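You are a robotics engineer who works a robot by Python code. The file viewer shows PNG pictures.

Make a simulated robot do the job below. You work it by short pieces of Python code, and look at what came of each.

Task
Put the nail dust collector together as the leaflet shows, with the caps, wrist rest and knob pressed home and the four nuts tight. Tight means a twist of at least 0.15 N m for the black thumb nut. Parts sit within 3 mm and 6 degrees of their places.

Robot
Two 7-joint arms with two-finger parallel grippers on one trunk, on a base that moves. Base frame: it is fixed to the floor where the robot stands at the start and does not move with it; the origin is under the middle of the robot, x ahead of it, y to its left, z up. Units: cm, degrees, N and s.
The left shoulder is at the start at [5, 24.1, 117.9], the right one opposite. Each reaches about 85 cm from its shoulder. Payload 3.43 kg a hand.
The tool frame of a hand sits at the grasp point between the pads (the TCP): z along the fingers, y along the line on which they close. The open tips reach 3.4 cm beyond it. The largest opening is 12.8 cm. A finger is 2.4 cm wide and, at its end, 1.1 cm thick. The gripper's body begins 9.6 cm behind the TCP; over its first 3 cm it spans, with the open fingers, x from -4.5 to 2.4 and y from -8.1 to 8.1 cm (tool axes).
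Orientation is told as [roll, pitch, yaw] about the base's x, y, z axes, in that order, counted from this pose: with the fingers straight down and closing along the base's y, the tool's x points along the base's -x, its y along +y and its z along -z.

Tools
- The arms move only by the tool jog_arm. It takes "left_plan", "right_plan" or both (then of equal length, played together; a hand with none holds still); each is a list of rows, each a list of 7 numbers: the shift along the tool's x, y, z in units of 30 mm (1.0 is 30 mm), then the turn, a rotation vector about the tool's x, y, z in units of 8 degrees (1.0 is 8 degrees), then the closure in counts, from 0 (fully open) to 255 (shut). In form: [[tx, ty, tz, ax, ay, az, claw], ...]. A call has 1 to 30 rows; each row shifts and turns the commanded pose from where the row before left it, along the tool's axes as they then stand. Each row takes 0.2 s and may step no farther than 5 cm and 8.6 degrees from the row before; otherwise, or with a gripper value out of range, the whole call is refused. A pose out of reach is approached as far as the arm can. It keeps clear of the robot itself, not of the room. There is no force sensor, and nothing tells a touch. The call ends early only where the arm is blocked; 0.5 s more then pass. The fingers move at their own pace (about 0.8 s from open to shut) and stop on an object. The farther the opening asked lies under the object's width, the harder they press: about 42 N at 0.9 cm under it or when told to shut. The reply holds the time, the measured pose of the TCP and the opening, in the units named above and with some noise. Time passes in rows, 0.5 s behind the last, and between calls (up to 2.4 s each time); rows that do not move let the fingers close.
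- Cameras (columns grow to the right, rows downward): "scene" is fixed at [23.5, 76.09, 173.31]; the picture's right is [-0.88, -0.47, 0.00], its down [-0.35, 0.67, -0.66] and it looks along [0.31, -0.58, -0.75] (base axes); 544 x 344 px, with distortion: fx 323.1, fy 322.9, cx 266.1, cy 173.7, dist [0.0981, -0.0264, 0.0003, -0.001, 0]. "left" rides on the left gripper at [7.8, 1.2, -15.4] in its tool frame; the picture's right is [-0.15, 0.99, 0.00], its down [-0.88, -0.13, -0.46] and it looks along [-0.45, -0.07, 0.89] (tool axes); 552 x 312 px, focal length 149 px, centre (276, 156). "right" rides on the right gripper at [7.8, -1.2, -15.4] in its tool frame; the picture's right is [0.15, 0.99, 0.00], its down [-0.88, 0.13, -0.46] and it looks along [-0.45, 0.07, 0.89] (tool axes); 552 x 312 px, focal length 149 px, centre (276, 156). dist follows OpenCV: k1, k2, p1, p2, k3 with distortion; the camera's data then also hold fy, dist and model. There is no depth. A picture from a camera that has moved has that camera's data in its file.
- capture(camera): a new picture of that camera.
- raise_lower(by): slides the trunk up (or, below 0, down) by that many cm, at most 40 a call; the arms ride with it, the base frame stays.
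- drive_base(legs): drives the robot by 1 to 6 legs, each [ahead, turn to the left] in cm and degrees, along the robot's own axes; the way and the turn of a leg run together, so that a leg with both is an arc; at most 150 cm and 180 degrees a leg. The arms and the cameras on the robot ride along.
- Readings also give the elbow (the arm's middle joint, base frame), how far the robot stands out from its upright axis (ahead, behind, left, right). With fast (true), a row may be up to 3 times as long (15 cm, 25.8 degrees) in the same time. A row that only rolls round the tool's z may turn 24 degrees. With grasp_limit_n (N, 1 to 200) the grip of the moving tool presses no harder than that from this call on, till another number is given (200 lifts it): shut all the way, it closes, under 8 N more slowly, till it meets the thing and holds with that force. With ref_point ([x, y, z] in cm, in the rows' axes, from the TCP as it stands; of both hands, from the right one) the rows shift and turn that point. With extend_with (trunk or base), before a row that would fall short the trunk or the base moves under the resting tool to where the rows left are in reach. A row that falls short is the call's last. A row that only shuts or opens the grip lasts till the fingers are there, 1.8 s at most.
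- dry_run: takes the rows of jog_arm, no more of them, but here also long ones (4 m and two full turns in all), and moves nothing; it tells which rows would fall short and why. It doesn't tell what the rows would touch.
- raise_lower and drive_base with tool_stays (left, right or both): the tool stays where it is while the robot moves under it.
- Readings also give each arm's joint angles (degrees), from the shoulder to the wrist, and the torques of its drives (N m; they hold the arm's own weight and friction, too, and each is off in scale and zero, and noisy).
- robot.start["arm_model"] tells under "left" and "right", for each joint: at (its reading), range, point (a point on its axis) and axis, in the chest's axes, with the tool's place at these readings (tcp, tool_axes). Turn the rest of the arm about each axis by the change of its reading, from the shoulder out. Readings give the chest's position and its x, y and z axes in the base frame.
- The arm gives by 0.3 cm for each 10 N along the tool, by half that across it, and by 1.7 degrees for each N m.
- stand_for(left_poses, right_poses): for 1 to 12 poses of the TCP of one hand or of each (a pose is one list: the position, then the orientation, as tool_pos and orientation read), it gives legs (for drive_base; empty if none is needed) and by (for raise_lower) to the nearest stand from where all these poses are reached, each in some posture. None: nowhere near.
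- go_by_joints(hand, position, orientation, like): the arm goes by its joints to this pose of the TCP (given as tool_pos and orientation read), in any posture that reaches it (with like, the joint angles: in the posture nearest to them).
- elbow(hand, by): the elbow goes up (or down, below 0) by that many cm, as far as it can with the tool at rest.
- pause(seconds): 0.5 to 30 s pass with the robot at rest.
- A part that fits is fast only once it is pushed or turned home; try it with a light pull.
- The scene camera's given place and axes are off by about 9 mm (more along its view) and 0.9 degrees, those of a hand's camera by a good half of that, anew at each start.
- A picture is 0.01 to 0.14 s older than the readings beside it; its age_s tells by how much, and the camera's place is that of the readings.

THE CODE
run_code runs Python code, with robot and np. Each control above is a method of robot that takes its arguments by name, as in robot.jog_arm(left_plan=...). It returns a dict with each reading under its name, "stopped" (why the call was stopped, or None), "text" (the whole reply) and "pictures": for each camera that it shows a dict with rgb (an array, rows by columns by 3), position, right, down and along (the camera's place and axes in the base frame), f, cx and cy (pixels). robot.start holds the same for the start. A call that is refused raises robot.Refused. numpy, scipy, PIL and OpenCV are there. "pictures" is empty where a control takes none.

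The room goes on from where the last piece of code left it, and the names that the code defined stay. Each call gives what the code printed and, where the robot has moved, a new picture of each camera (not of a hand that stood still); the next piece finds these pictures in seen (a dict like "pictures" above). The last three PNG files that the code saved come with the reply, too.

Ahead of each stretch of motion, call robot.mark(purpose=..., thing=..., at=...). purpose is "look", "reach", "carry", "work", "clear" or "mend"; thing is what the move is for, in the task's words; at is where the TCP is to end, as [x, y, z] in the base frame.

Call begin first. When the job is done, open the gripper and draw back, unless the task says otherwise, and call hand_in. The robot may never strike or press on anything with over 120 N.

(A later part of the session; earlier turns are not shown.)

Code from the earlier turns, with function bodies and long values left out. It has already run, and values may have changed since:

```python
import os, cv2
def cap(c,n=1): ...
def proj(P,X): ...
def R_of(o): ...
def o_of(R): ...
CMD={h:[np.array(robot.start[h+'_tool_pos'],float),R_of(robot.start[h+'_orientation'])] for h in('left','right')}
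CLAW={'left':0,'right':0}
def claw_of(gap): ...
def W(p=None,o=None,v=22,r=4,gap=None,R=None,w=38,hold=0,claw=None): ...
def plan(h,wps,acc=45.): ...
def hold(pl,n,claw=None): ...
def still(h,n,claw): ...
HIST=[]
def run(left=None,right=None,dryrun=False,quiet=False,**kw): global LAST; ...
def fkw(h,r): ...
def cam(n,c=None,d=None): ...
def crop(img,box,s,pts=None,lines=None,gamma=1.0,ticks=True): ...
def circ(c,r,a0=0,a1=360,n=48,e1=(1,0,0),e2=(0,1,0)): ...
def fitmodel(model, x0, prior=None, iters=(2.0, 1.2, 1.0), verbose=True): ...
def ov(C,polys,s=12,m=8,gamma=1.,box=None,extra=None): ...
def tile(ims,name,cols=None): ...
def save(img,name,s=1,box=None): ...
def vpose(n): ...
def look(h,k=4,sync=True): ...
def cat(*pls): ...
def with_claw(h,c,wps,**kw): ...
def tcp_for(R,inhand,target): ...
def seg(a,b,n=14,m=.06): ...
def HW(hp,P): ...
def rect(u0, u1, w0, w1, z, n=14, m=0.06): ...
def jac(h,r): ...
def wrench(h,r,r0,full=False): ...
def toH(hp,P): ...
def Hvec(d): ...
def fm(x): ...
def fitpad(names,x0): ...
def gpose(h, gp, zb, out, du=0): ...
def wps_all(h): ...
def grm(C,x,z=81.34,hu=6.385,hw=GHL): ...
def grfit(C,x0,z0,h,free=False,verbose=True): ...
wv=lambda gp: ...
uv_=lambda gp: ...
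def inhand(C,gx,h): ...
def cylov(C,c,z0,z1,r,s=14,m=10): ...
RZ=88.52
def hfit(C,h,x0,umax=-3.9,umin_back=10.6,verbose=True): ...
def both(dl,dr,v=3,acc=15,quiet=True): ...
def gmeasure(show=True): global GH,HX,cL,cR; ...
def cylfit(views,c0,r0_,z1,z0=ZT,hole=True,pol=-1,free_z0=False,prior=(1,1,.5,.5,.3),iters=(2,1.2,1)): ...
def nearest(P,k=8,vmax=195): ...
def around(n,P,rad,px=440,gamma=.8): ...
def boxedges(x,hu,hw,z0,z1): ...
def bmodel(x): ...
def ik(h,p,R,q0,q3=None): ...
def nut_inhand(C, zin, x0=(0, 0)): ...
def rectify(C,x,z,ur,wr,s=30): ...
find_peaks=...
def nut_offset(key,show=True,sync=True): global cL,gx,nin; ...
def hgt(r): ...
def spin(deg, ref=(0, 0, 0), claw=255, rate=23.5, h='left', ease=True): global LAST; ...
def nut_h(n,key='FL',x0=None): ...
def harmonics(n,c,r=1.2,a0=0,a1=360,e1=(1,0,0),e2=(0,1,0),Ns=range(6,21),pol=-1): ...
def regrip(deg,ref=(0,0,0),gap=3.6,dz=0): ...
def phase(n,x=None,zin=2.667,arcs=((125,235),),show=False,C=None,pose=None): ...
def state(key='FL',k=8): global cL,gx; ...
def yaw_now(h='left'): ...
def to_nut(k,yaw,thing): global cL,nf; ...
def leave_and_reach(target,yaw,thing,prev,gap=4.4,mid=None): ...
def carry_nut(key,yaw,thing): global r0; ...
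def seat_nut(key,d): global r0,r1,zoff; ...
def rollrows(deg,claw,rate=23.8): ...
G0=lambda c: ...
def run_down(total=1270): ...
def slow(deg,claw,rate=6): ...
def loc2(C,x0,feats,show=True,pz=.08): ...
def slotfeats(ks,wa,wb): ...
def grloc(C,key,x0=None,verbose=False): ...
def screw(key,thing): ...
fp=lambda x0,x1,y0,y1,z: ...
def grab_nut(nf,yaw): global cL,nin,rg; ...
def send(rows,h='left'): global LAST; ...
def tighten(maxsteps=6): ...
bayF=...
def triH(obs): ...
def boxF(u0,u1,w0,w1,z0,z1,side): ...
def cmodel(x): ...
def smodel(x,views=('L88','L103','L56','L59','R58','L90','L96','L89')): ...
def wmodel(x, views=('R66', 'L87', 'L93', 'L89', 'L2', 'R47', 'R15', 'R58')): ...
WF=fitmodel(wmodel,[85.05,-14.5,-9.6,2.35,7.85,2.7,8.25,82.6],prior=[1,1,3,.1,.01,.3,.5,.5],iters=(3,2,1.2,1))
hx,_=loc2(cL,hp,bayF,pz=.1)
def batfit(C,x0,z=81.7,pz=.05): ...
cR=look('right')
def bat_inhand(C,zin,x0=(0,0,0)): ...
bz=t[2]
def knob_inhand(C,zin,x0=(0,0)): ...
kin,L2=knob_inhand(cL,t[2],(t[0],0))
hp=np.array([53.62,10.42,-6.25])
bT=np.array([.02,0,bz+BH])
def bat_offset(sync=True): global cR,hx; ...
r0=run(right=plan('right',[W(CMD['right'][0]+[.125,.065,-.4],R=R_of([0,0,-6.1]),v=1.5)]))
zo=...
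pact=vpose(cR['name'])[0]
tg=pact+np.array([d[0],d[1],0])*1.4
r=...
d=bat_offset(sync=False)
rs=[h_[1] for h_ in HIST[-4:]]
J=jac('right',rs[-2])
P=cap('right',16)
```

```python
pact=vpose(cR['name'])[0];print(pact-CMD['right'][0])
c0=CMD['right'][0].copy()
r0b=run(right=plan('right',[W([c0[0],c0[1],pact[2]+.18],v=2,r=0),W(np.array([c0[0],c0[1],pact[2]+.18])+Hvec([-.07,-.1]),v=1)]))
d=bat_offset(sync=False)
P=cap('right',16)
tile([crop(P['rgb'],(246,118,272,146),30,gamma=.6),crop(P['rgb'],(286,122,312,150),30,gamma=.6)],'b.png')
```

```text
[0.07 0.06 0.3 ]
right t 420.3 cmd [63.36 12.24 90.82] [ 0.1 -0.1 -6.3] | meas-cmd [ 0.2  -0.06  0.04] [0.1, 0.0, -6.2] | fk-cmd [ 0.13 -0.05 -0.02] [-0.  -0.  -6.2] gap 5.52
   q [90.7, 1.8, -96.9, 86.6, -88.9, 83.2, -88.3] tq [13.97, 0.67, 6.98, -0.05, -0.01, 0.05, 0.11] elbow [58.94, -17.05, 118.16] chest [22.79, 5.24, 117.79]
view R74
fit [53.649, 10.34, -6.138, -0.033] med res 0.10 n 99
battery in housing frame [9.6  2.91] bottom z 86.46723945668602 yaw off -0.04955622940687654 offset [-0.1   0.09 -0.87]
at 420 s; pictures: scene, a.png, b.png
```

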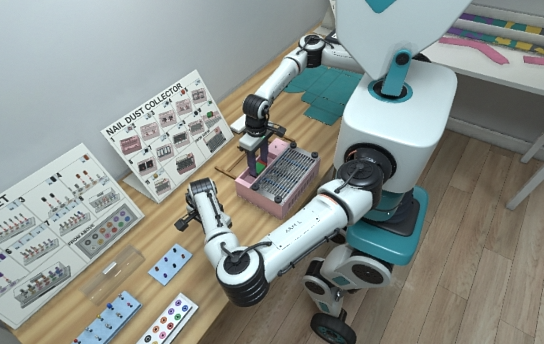

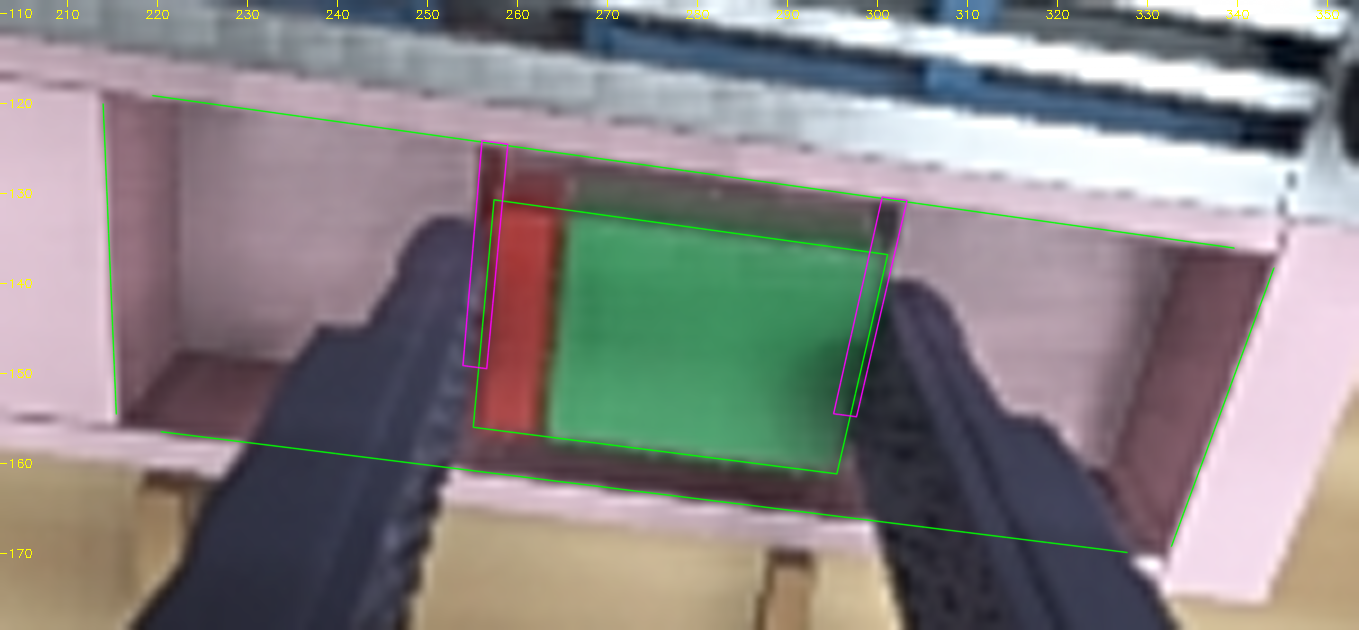

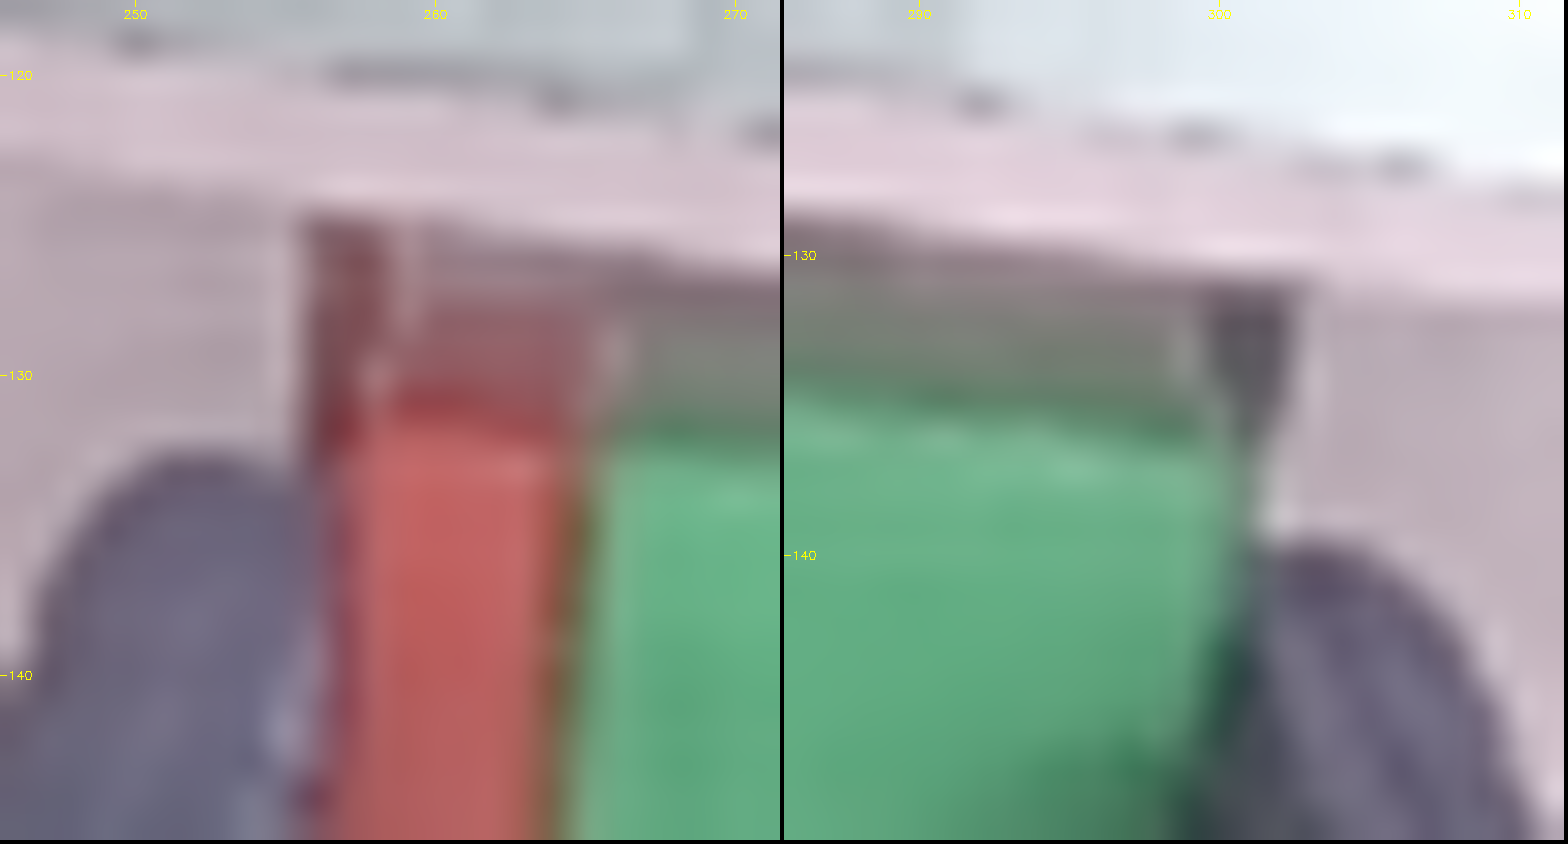

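```python
c0=CMD['right'][0].copy()
r=run(right=plan('right',[W(c0+Hvec([0,.02])+[0,0,-.48],v=1)]));print('F',wrench('right',r,r0),'bottom',fkw('right',r)[0][2]+zo)
d=bat_offset(sync=False)
P=cap('right',16)
tile([crop(P['rgb'],(246,118,272,146),30,gamma=.6),crop(P['rgb'],(286,122,312,150),30,gamma=.6)],'b.png')
```

```text
right t 421.1 cmd [63.36 12.26 90.34] [ 0.1 -0.1 -6.3] | meas-cmd [0.22 0.04 0.15] [0.2, 0.0, -6.2] | fk-cmd [ 0.12 -0.    0.11] [ 0.  -0.  -6.1] gap 5.52
   q [90.4, 1.7, -97.2, 86.5, -89.2, 82.8, -88.3] tq [13.27, 0.84, 6.94, -0.22, -0.04, 0.06, 0.05] elbow [59.04, -17.02, 117.55] chest [22.79, 5.24, 117.79]
F [-0.    0.38 -0.36] bottom 86.16558646583564
view R75
fit [53.675, 10.417, -6.143, -0.126] med res 0.11 n 101
battery in housing frame [9.56 2.97] bottom z 86.15460299011224 yaw off -0.02397199652329096 offset [-0.07  0.02 -0.55]
at 421 s; pictures: scene, right, a.png, b.png
```

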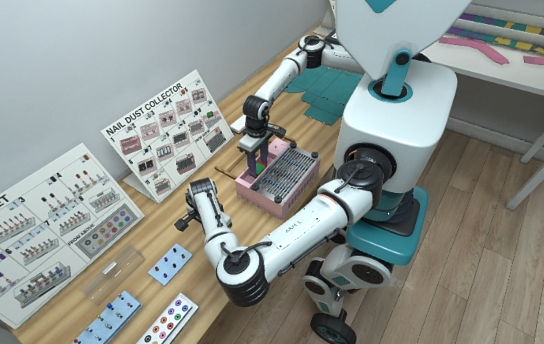

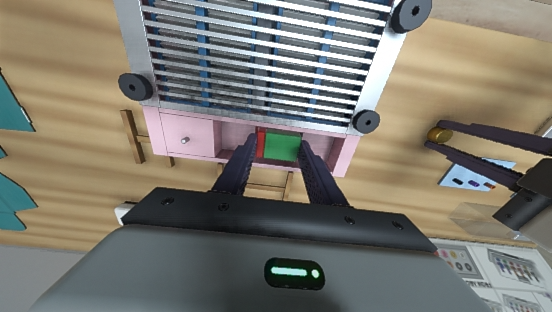

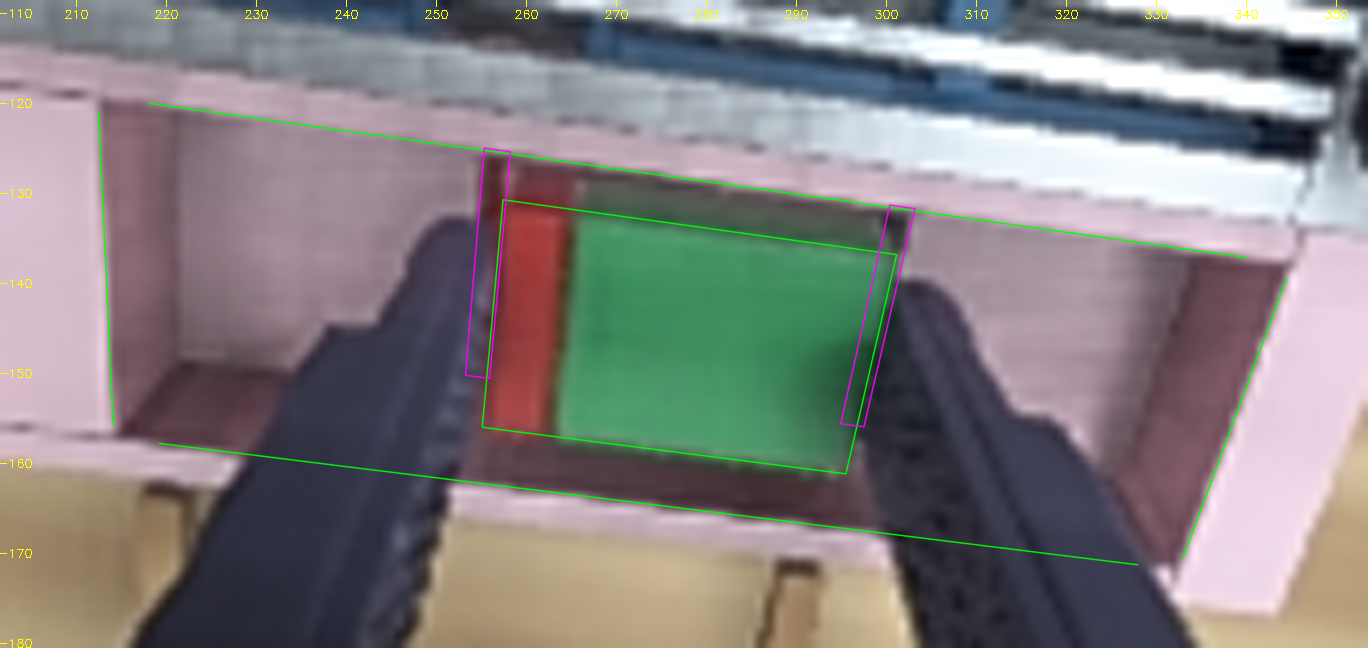

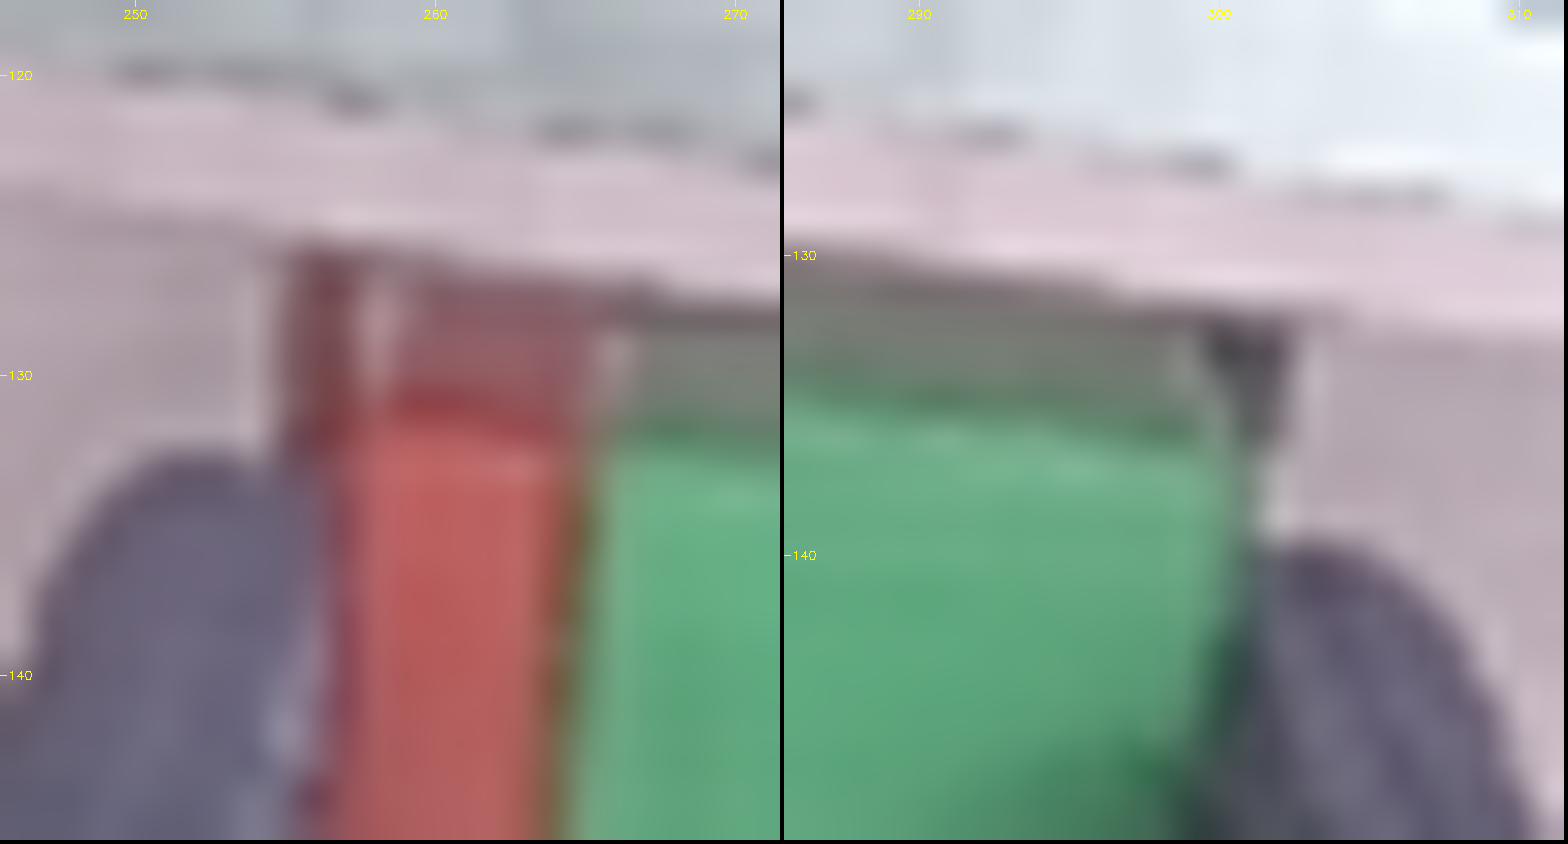

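```python
c0=CMD['right'][0].copy()
r=run(right=plan('right',[W(c0+[0,0,-.6],v=1.2)]));print('F',wrench('right',r,r0),'bottom',fkw('right',r)[0][2]+zo)
d=bat_offset(sync=False)
```

```text
right t 421.9 cmd [63.36 12.26 89.74] [ 0.1 -0.1 -6.3] | meas-cmd [ 0.01 -0.1   0.27] [0.1, 0.0, -6.2] | fk-cmd [ 0.08 -0.04  0.34] [ 0.  -0.  -6.2] gap 5.52
   q [90.0, 1.7, -97.5, 86.4, -89.5, 82.5, -88.3] tq [10.8, 0.34, 4.19, -0.7, -0.31, 0.19, 0.04] elbow [59.09, -17.14, 117.68] chest [22.74, 5.25, 117.81]
F [-0.97  0.75  7.62] bottom 85.79530361820453
view R76
fit [53.58, 10.391, -6.138, -0.054] med res 0.11 n 98
battery in housing frame [9.53 2.91] bottom z 85.69406727025698 yaw off -0.07515085328049587 offset [-0.03  0.08 -0.09]
at 422 s; pictures: scene, right, a.png
```

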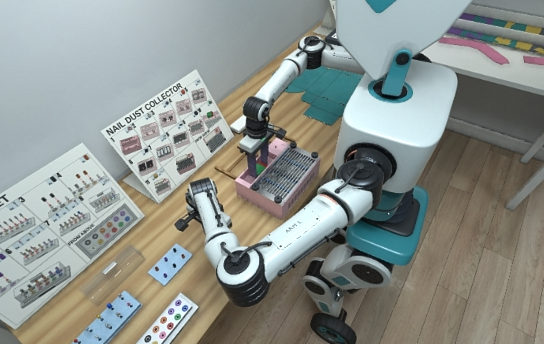

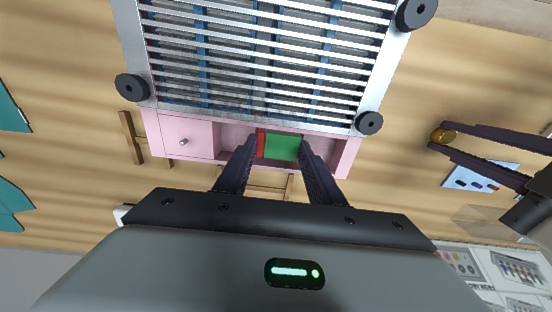

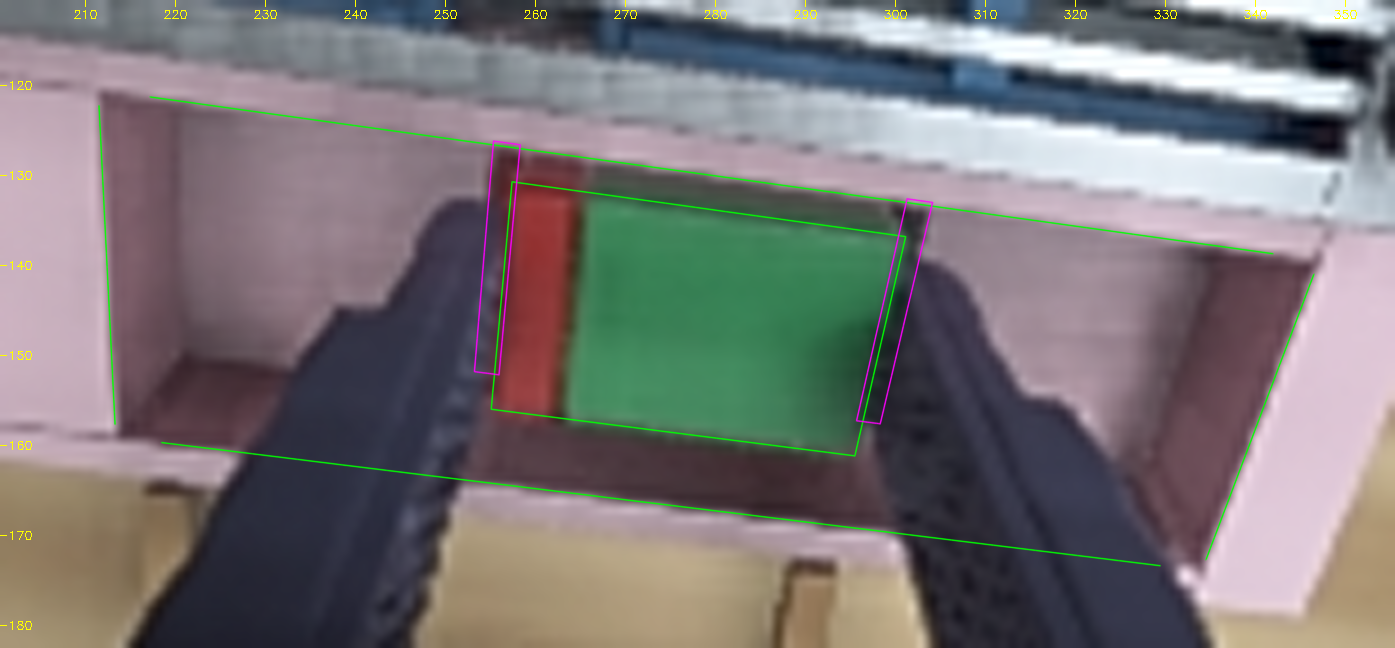

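```python
for n in('L93','L87','L89','R58','R68','R67'):
    C=cam(n);zs=np.arange(79.2,83.4,.05);ws=np.linspace(-5,5,30) if n[0]=='L' else np.linspace(-1.5,1.5,20)
    P=np.stack([np.full((len(zs),len(ws)),-2.5),np.tile(ws,(len(zs),1)),np.tile(zs[:,None],(1,len(ws)))],-1)
    uv=proj(C,HW(WF,P).reshape(-1,3)).reshape(len(zs),len(ws),2).astype(np.float32)
    pr=cv2.remap(C['rgb'].astype(np.float32).mean(2),uv[...,0],uv[...,1],cv2.INTER_CUBIC).mean(1);dp=np.gradient(pr)
    q=toH(WF,C['position']);el=np.degrees(np.arctan2(C['position'][2]-81,-2.5-q[0]))
    print(n,'elev %.0f'%el,'down',zs[find_peaks(-dp,height=2)[0]].round(2),'up',zs[find_peaks(dp,height=2)[0]].round(2))
tile([crop(cam('L93')['rgb'],(65,155,115,195),16,gamma=.8),crop(cam('L89')['rgb'],(85,85,135,128),16,gamma=.8)],'a.png')
```

```text
L93 elev 34 down [79.9] up [80.65 82.   82.45]
L87 elev 42 down [79.95] up [80.6  81.9  82.35]
L89 elev 44 down [80.05] up [80.65 82.05 82.45]
R58 elev 50 down [80.05 81.55] up [80.6]
R68 elev 59 down [80.] up [80.5 81.8 82.4]
R67 elev 78 down [] up [80.7  80.85 81.   81.2  81.35 81.5  81.75 82.  ]
at 422 s; pictures: a.png
```

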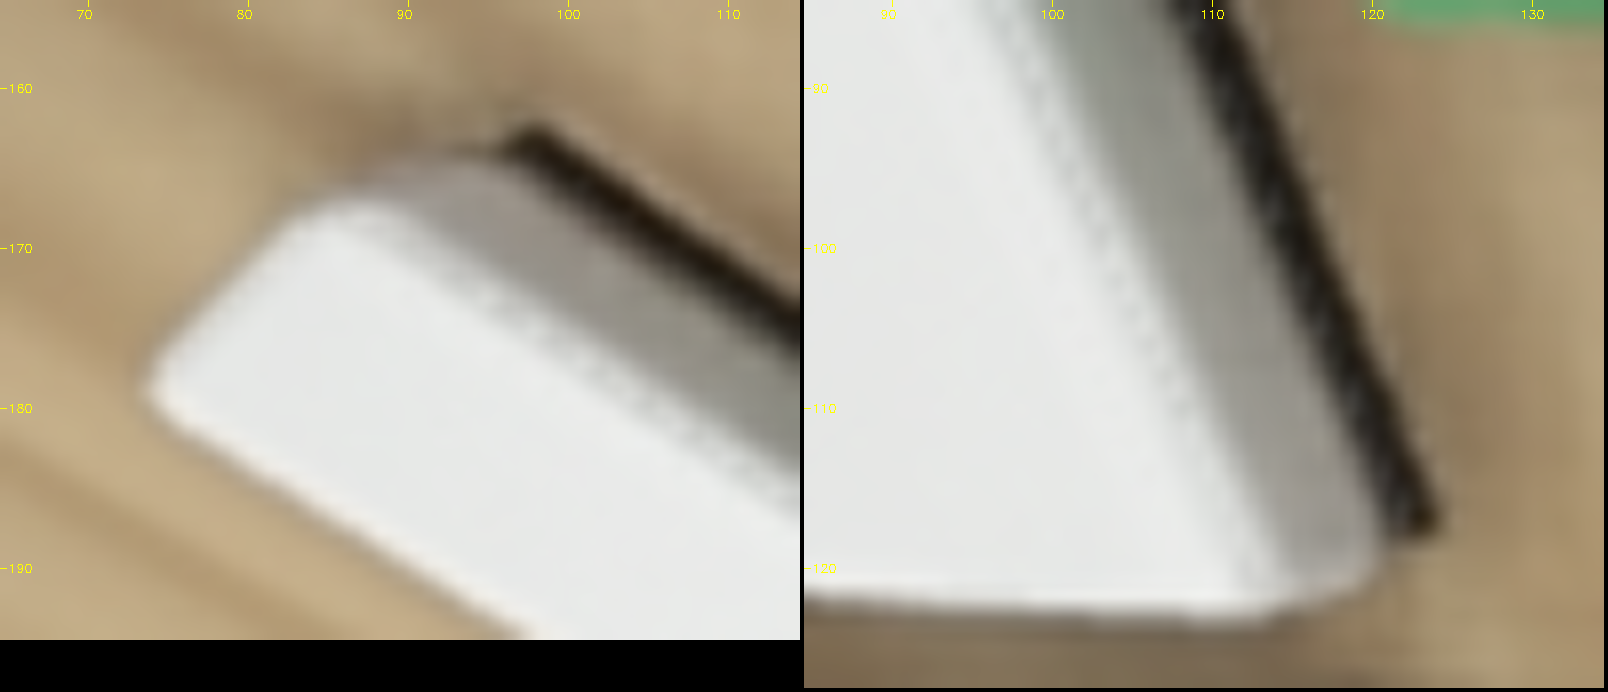

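```python
pR=CMD['right'][0].copy();ZW=84.7
robot.mark(purpose='clear',thing='battery',at=(pR+[0,0,6]).tolist())
r=run(right=hold(with_claw('right',claw_of(7.2),[W(pR+[0,0,.3],v=2)]),1),quiet=True);print(r['right_finger_gap'])
pR=CMD['right'][0].copy();tW=np.array([WF[0],WF[1],ZW]);KH=1.7
kin=np.array([-.15,-.02,kin[2]]);kB=kin+[0,0,KH]
Rk=R_of([0,0,-96.2]);pa=tcp_for(Rk,kB,HW(hp,[9.82,-8.22,90.1]));pL=CMD['left'][0].copy()
robot.mark(purpose='carry',thing='gold knob (the right hand goes on to the wrist rest)',at=(pa-[0,0,1.5]).tolist())
plR=plan('right',[W(pR+[0,0,7],v=14,r=2.5),W(tW+[-1.5,1.5,11.5],o=[0,0,-88],gap=7.6,v=20,r=5,w=40),W(tW+[0,0,2.5],o=[0,0,WF[2]-90],v=11)])
plL=cat(still('left',4,CLAW['left']),plan('left',[W(pL+[0,-2.5,12.8],v=16,r=5),W(pa+[0,2,2.5],R=Rk,v=18,r=3),W(pa,v=7)]))
print(len(plR[0]),len(plL[0]),[round(float(np.linalg.norm((a[0]-b[0])[:2])),1) for a,b in zip(hold(plR,10)[0],plL[0])])
d=run(left=plL,right=plR,dryrun=True)
if 'every row' in d['text']:
    r0=run(left=plL,right=plR);cL=look('left');cR=look('right')
    hx,L=loc2(cL,hp,bayF,pz=.1);kin2,L2=knob_inhand(cL,kin[2],kin[:2])
    save(ov(cL,L+L2,s=8,box=(200,60,360,190),extra=[circ(HW(hx,[9.82,-8.22,89.5]),.28)]),'a.png')
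```

```text
7.21
18 22 [28.7, 28.7, 29.0, 30.9, 33.3, 35.6, 37.8, 39.9, 41.1, 41.0, 40.8, 40.8, 40.4, 39.1, 37.1, 34.9, 32.8, 30.6, 29.0, 28.2, 27.7, 27.4]
22 rows; every row is in reach
left t 427.5 cmd [62.52  1.33 94.  ] [  0.    0.  -96.2] | meas-cmd [-0.17  0.05 -0.02] [0.0, 0.0, -96.3] | fk-cmd [-0.14  0.21  0.12] [  0.    0.1 -96.3] gap 2.61
   q [91.8, 6.0, -92.5, 93.2, 91.6, -87.7, -10.0] tq [13.42, 0.41, 6.41, -0.01, -0.08, 0.02, -0.01] elbow [58.54, 31.09, 118.87] chest [22.78, 5.39, 118.03]
right t 427.5 cmd [ 85.05 -14.35  87.2 ] [  0.    0.  -98.9] | meas-cmd [-0.01 -0.05 -0.11] [-0.2, 0.0, -98.8] | fk-cmd [ 0.08  0.06 -0.09] [ -0.1  -0.1 -98.7] gap 7.54
   q [86.0, 18.9, -98.6, 46.1, -85.8, 80.4, -53.3] tq [16.86, 0.03, 4.74, -0.53, 0.0, 0.1, 0.09] elbow [58.32, -26.72, 115.37] chest [22.78, 5.39, 118.03]
view L107
view R77
fit [53.527, 10.43, -6.206, 0.031] med res 0.10 n 84
fit [-0.152, -0.085] med res 0.19 n 28
at 427 s; pictures: scene, right, left, a.png
```

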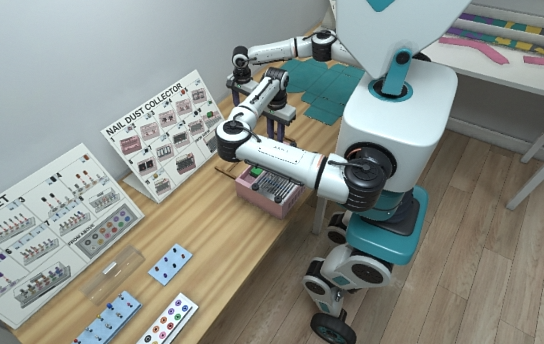

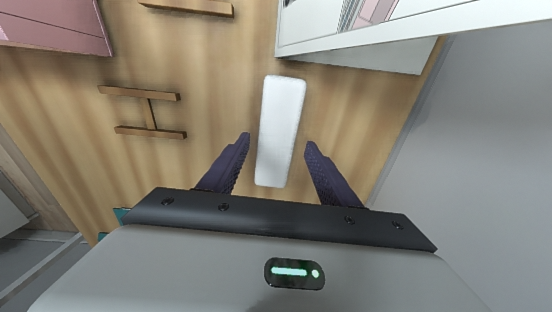

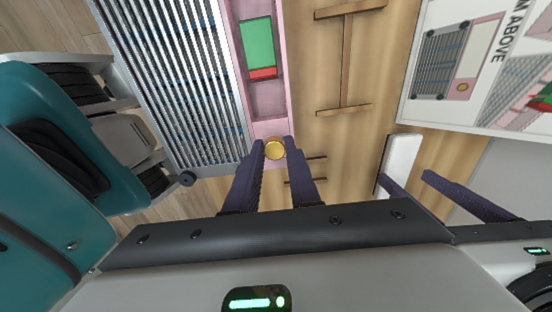

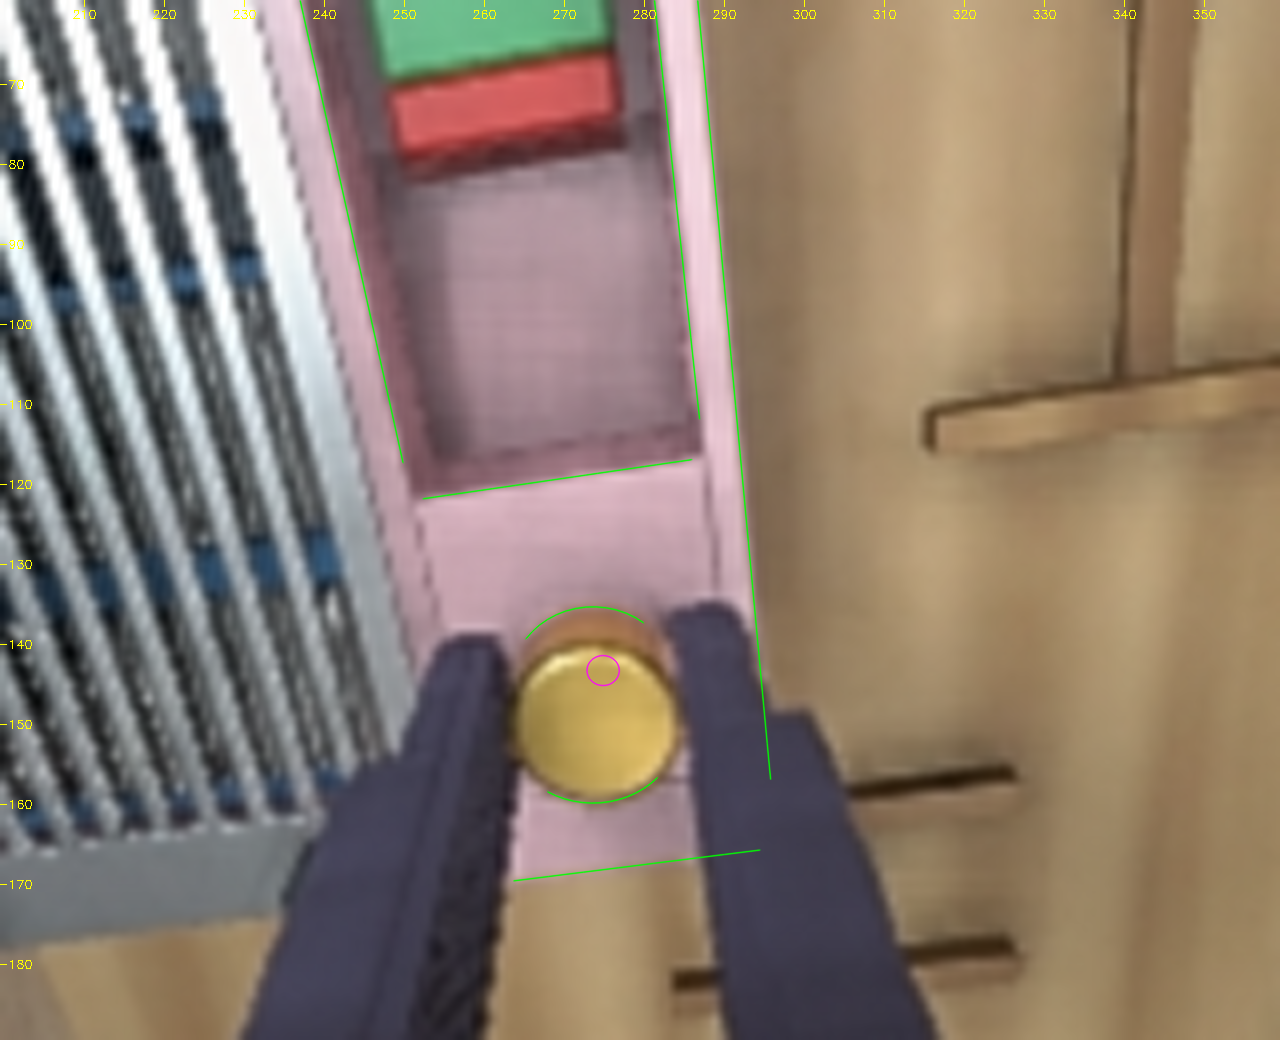

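```python
knF=[(P,{}) for P in (seg([6.99,-5.05,RZ],[11.99,-5.05,RZ],20),seg([6.99,-5.05,RZ],[6.99,2,RZ],16),seg([11.99,-5.05,RZ],[11.99,2,RZ],16),seg([12.6,-7,RZ],[12.6,2,RZ],18),seg([7,-12.82,RZ],[12.6,-12.82,RZ],24))]
def knob_top(C):
    p,R=vpose(C['name']);e1,e2=R[:,0],-R[:,1]
    f=lambda x:[(C,circ(p+R@[x[0],x[1],kin[2]],x[2],n=48,e1=e1,e2=e2),dict(minmag=6,pol=1))]
    x=fitmodel(f,[-.15,0,1.29],prior=[1,1,.2],iters=(1.2,1,1));return x,[f(x)[0][1]]
def knob_offset(sync=True,new=True):
    global cL,hx
    if new: cL=look('left',sync=sync)
    hx,L=loc2(cL,hp,knF,pz=.08);kt,L2=knob_top(cL);p,R=vpose(cL['name'])
    kb=p+R@[kt[0],kt[1],kin[2]+KH];tg=HW(hx,[9.82,-8.22,RZ+hx[3]]);d=tg-kb
    print('knob in housing frame',toH(hx,kb),'bottom over deck %.2f'%-d[2],'offset',d,'tilt',o_of(R)[:2])
    save(ov(cL,L+L2,s=10,box=(225,95,325,185),extra=[circ(tg,.28)]),'a.png');return d
d=knob_offset(new=False)
r0=run(left=plan('left',[W(CMD['left'][0]+[d[0],d[1],d[2]+1.25],R=R_of([0,0,-96.2]),v=1.5)]));d=knob_offset()
```

```text
fit [53.53, 10.436, -6.284, -0.005] med res 0.10 n 87
fit [-0.096, -0.026, 1.229] med res 0.12 n 51
knob in housing frame [ 9.73 -8.11] bottom over deck 1.67 offset [ 0.08 -0.12 -1.67] tilt [0.03 0.06]
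left t 428.4 cmd [62.43  1.28 93.66] [  0.    0.  -96.2] | meas-cmd [ 0.11 -0.15 -0.1 ] [0.0, 0.0, -96.3] | fk-cmd [ 0.14 -0.02 -0.01] [  0.1   0.  -96.2] gap 2.61
   q [91.3, 5.5, -92.8, 92.4, 91.1, -87.3, -10.2] tq [13.49, -0.19, 6.28, -0.81, -0.06, -0.02, 0.04] elbow [58.6, 30.81, 118.72] chest [22.78, 5.38, 118.03]
view L108
fit [53.594, 10.44, -6.172, -0.026] med res 0.10 n 86
fit [-0.103, -0.023, 1.23] med res 0.19 n 51
knob in housing frame [ 9.88 -8.36] bottom over deck 1.22 offset [-0.04  0.15 -1.22] tilt [0.04 0.05]
at 428 s; pictures: scene, left, a.png
```

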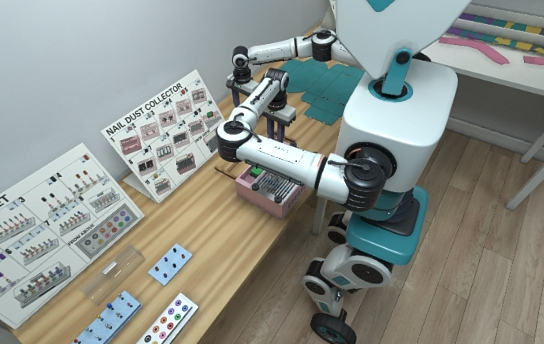

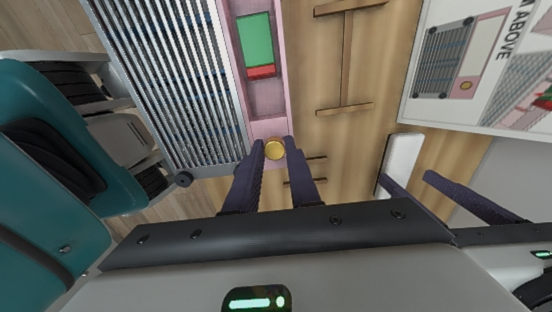

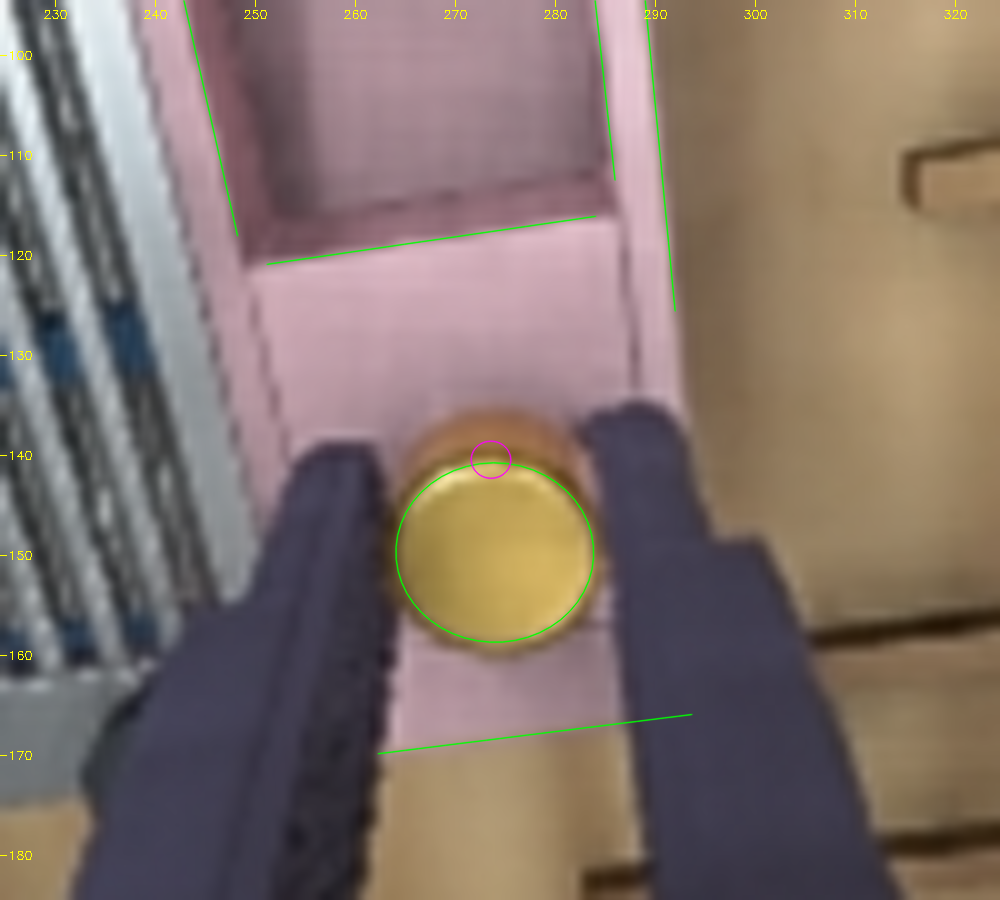

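```python
p0=CMD['left'][0].copy();zk=-d[2]-fkw('left',r0)[0][2]
hk=lambda r:fkw('left',r)[0][2]+zk
r=run(left=plan('left',[W(p0+[-.02,.16,-.08],v=1,r=.05),W(p0+[-.02,.16,-.62],v=1.2)]));print('F',wrench('left',r,r0),'height %.2f'%hk(r))
d=knob_offset(sync=False)
```

```text
left t 429.4 cmd [62.53  1.32 92.99] [  0.    0.  -96.2] | meas-cmd [-0.17 -0.09  0.28] [0.1, 0.0, -96.4] | fk-cmd [0.   0.11 0.22] [ -0.    0.  -96.3] gap 2.61
   q [90.8, 5.8, -93.1, 92.6, 90.7, -87.0, -10.4] tq [12.17, 1.06, 5.0, -1.08, -0.5, -0.08, -0.04] elbow [58.39, 31.0, 118.33] chest [22.75, 5.38, 118.04]
F [-1.77 -0.49  4.47] height 0.77
view L109
fit [53.503, 10.415, -6.219, -0.034] med res 0.11 n 86
fit [-0.105, -0.024, 1.233] med res 0.20 n 51
knob in housing frame [ 9.85 -8.2 ] bottom over deck 0.84 offset [-0.04 -0.02 -0.84] tilt [0.04 0.06]
at 429 s; pictures: scene, left, a.png
```

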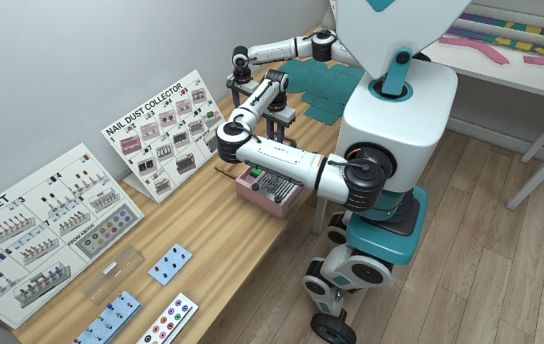

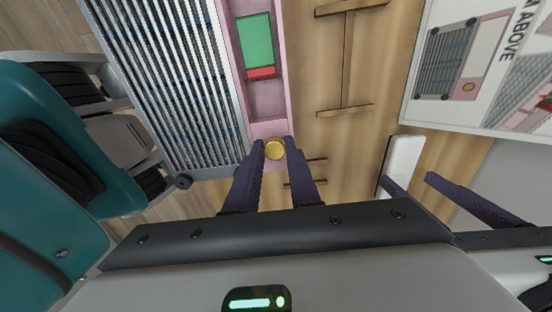

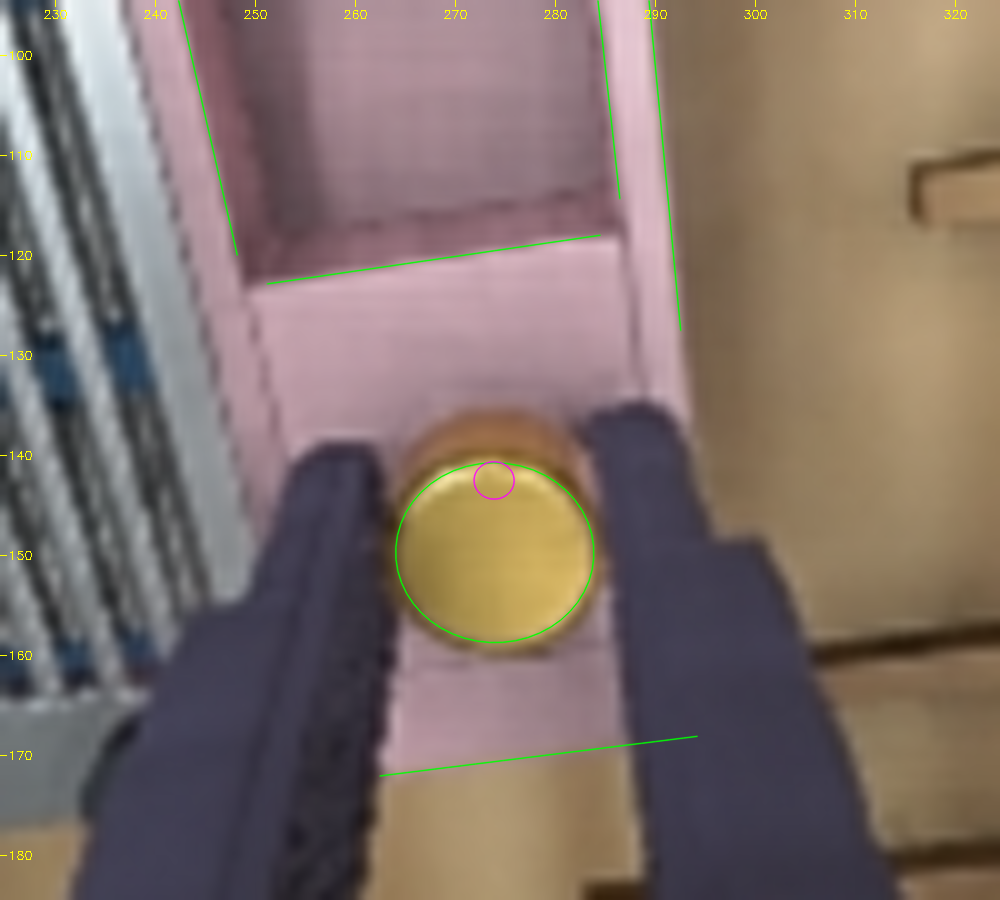

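```python
robot.mark(purpose='work',thing='gold knob',at=(CMD['left'][0]-[0,0,.6]).tolist())
r=run(left=plan('left',[W(CMD['left'][0]+[-.02,0,-.5],v=1.2)]));print('F',wrench('left',r,r0),'height %.2f'%hk(r))
d=knob_offset(sync=False)
```

```text
left t 430.4 cmd [62.51  1.32 92.49] [  0.    0.  -96.2] | meas-cmd [ 0.04 -0.03  0.27] [0.1, -0.1, -96.4] | fk-cmd [-0.05  0.04  0.17] [  0.1  -0.2 -96.4] gap 2.61
   q [90.2, 5.9, -93.4, 92.9, 90.0, -86.4, -10.2] tq [12.8, 1.42, 5.44, -0.36, -0.39, -0.68, -0.04] elbow [58.33, 31.2, 117.82] chest [22.77, 5.36, 118.03]
F [-0.71 -2.8   1.59] height 0.22
view L110
fit [53.574, 10.417, -6.231, -0.012] med res 0.11 n 87
fit [-0.099, -0.026, 1.233] med res 0.20 n 51
knob in housing frame [ 9.83 -8.22] bottom over deck 0.26 offset [-0.01  0.   -0.26] tilt [ 0.09 -0.18]
at 430 s; pictures: scene, left, a.png
```

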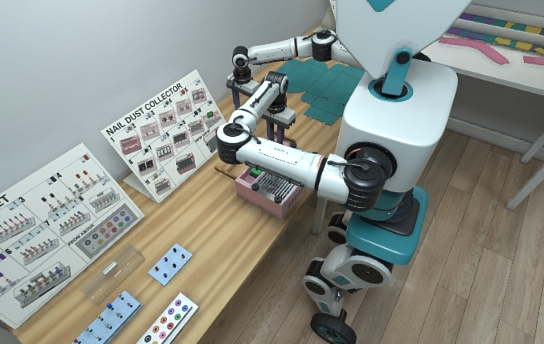

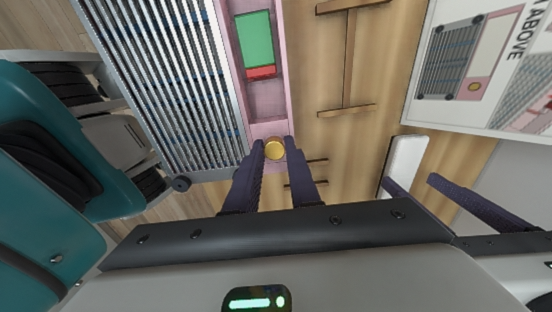

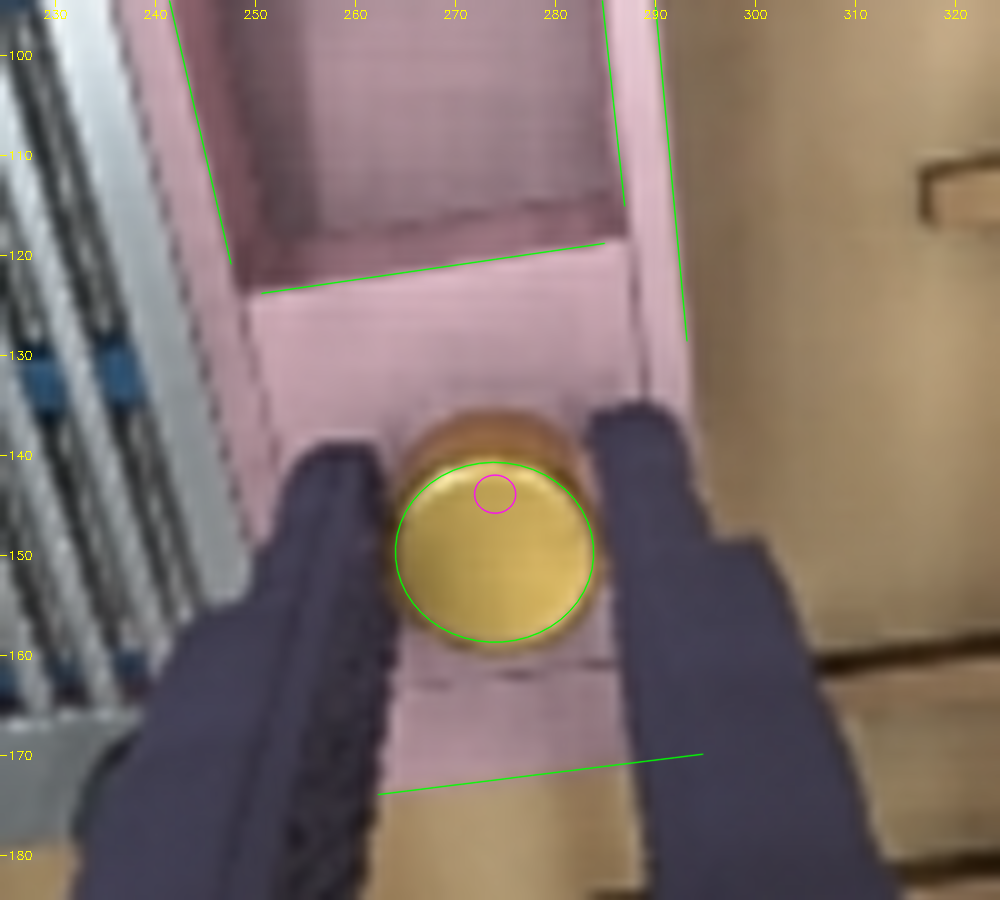

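```python
r=run(left=plan('left',[W(CMD['left'][0]+[0,0,-1.1],v=1.2)]));print('F',wrench('left',r,r0),'height %.2f'%hk(r))
d=knob_offset(sync=False)
```

```text
left t 431.6 cmd [62.51  1.32 91.39] [  0.    0.  -96.2] | meas-cmd [-0.06  0.05  0.92] [0.2, 0.0, -96.3] | fk-cmd [-0.08 -0.01  1.01] [  0.2  -0.1 -96.3] gap 2.61
   q [89.8, 5.8, -93.6, 92.6, 89.5, -86.3, -10.3] tq [6.6, 0.47, 0.77, -0.73, -0.64, 0.2, 0.03] elbow [58.59, 31.15, 117.71] chest [22.57, 5.3, 118.07]
F [-2.07  0.97 19.87] height -0.04
view L111
fit [53.534, 10.469, -6.092, 0.002] med res 0.11 n 87
fit [-0.102, -0.027, 1.234] med res 0.20 n 51
knob in housing frame [ 9.8  -8.25] bottom over deck -0.07 offset [0.02 0.03 0.07] tilt [ 0.19 -0.07]
at 432 s; pictures: scene, left, a.png
```

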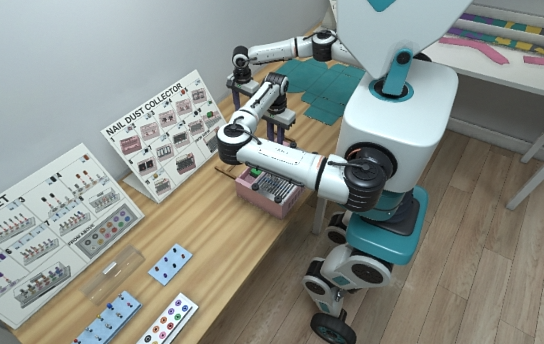

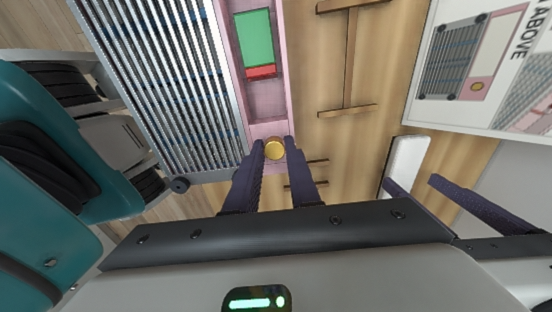

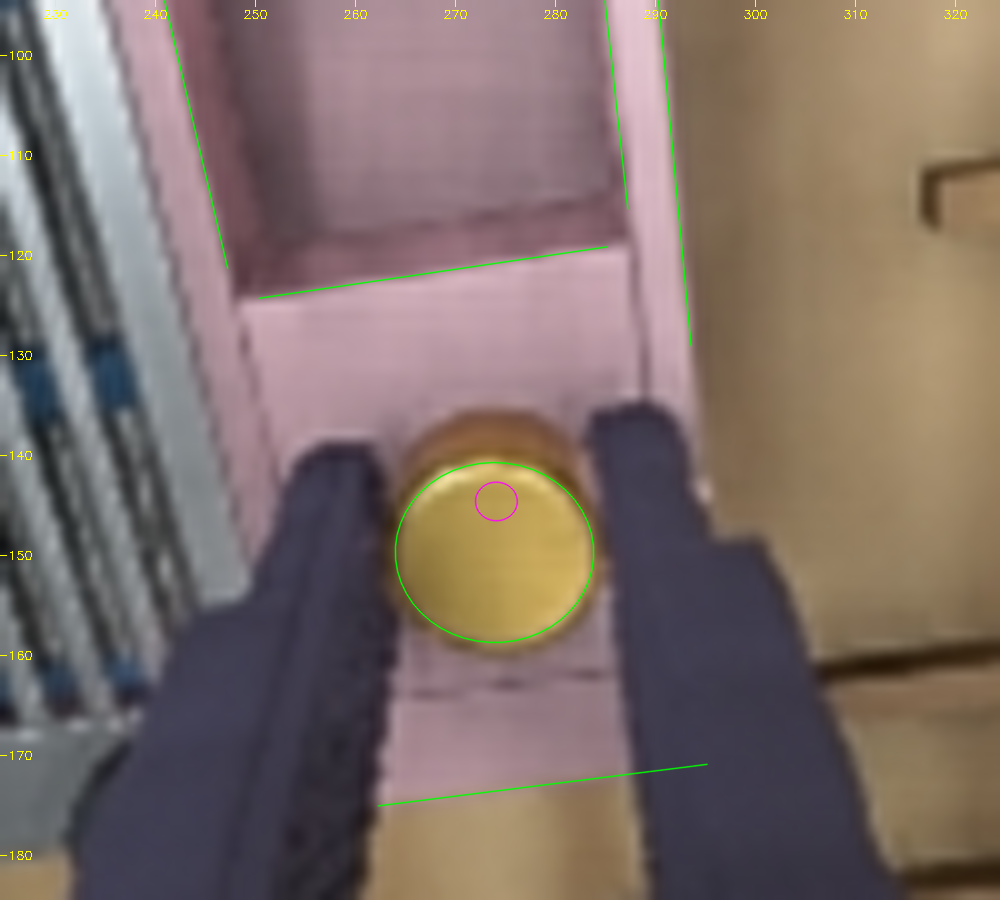

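```python
r=run(left=plan('left',[W(CMD['left'][0]+[0,0,1.35],v=1.8)]));print('F',wrench('left',r,r0),'height %.2f'%hk(r))
d=knob_offset(sync=False)
```

```text
left t 432.7 cmd [62.51  1.32 92.74] [  0.    0.  -96.2] | meas-cmd [ 0.07 -0.   -0.32] [0.2, -0.1, -96.3] | fk-cmd [ 0.08  0.02 -0.33] [  0.2  -0.2 -96.3] gap 2.61
   q [89.9, 6.1, -93.4, 93.2, 89.5, -86.4, -10.0] tq [15.87, 1.42, 7.65, 0.61, 0.58, -1.3, -0.04] elbow [58.43, 31.21, 117.71] chest [22.91, 5.22, 118.0]
F [ 3.27 -5.48 -9.09] height -0.03
view L112
fit [53.625, 10.458, -6.018, 0.054] med res 0.11 n 87
fit [-0.11, -0.028, 1.237] med res 0.12 n 51
knob in housing frame [ 9.81 -8.26] bottom over deck -0.07 offset [0.02 0.04 0.07] tilt [ 0.18 -0.14]
at 433 s; pictures: scene, a.png
```

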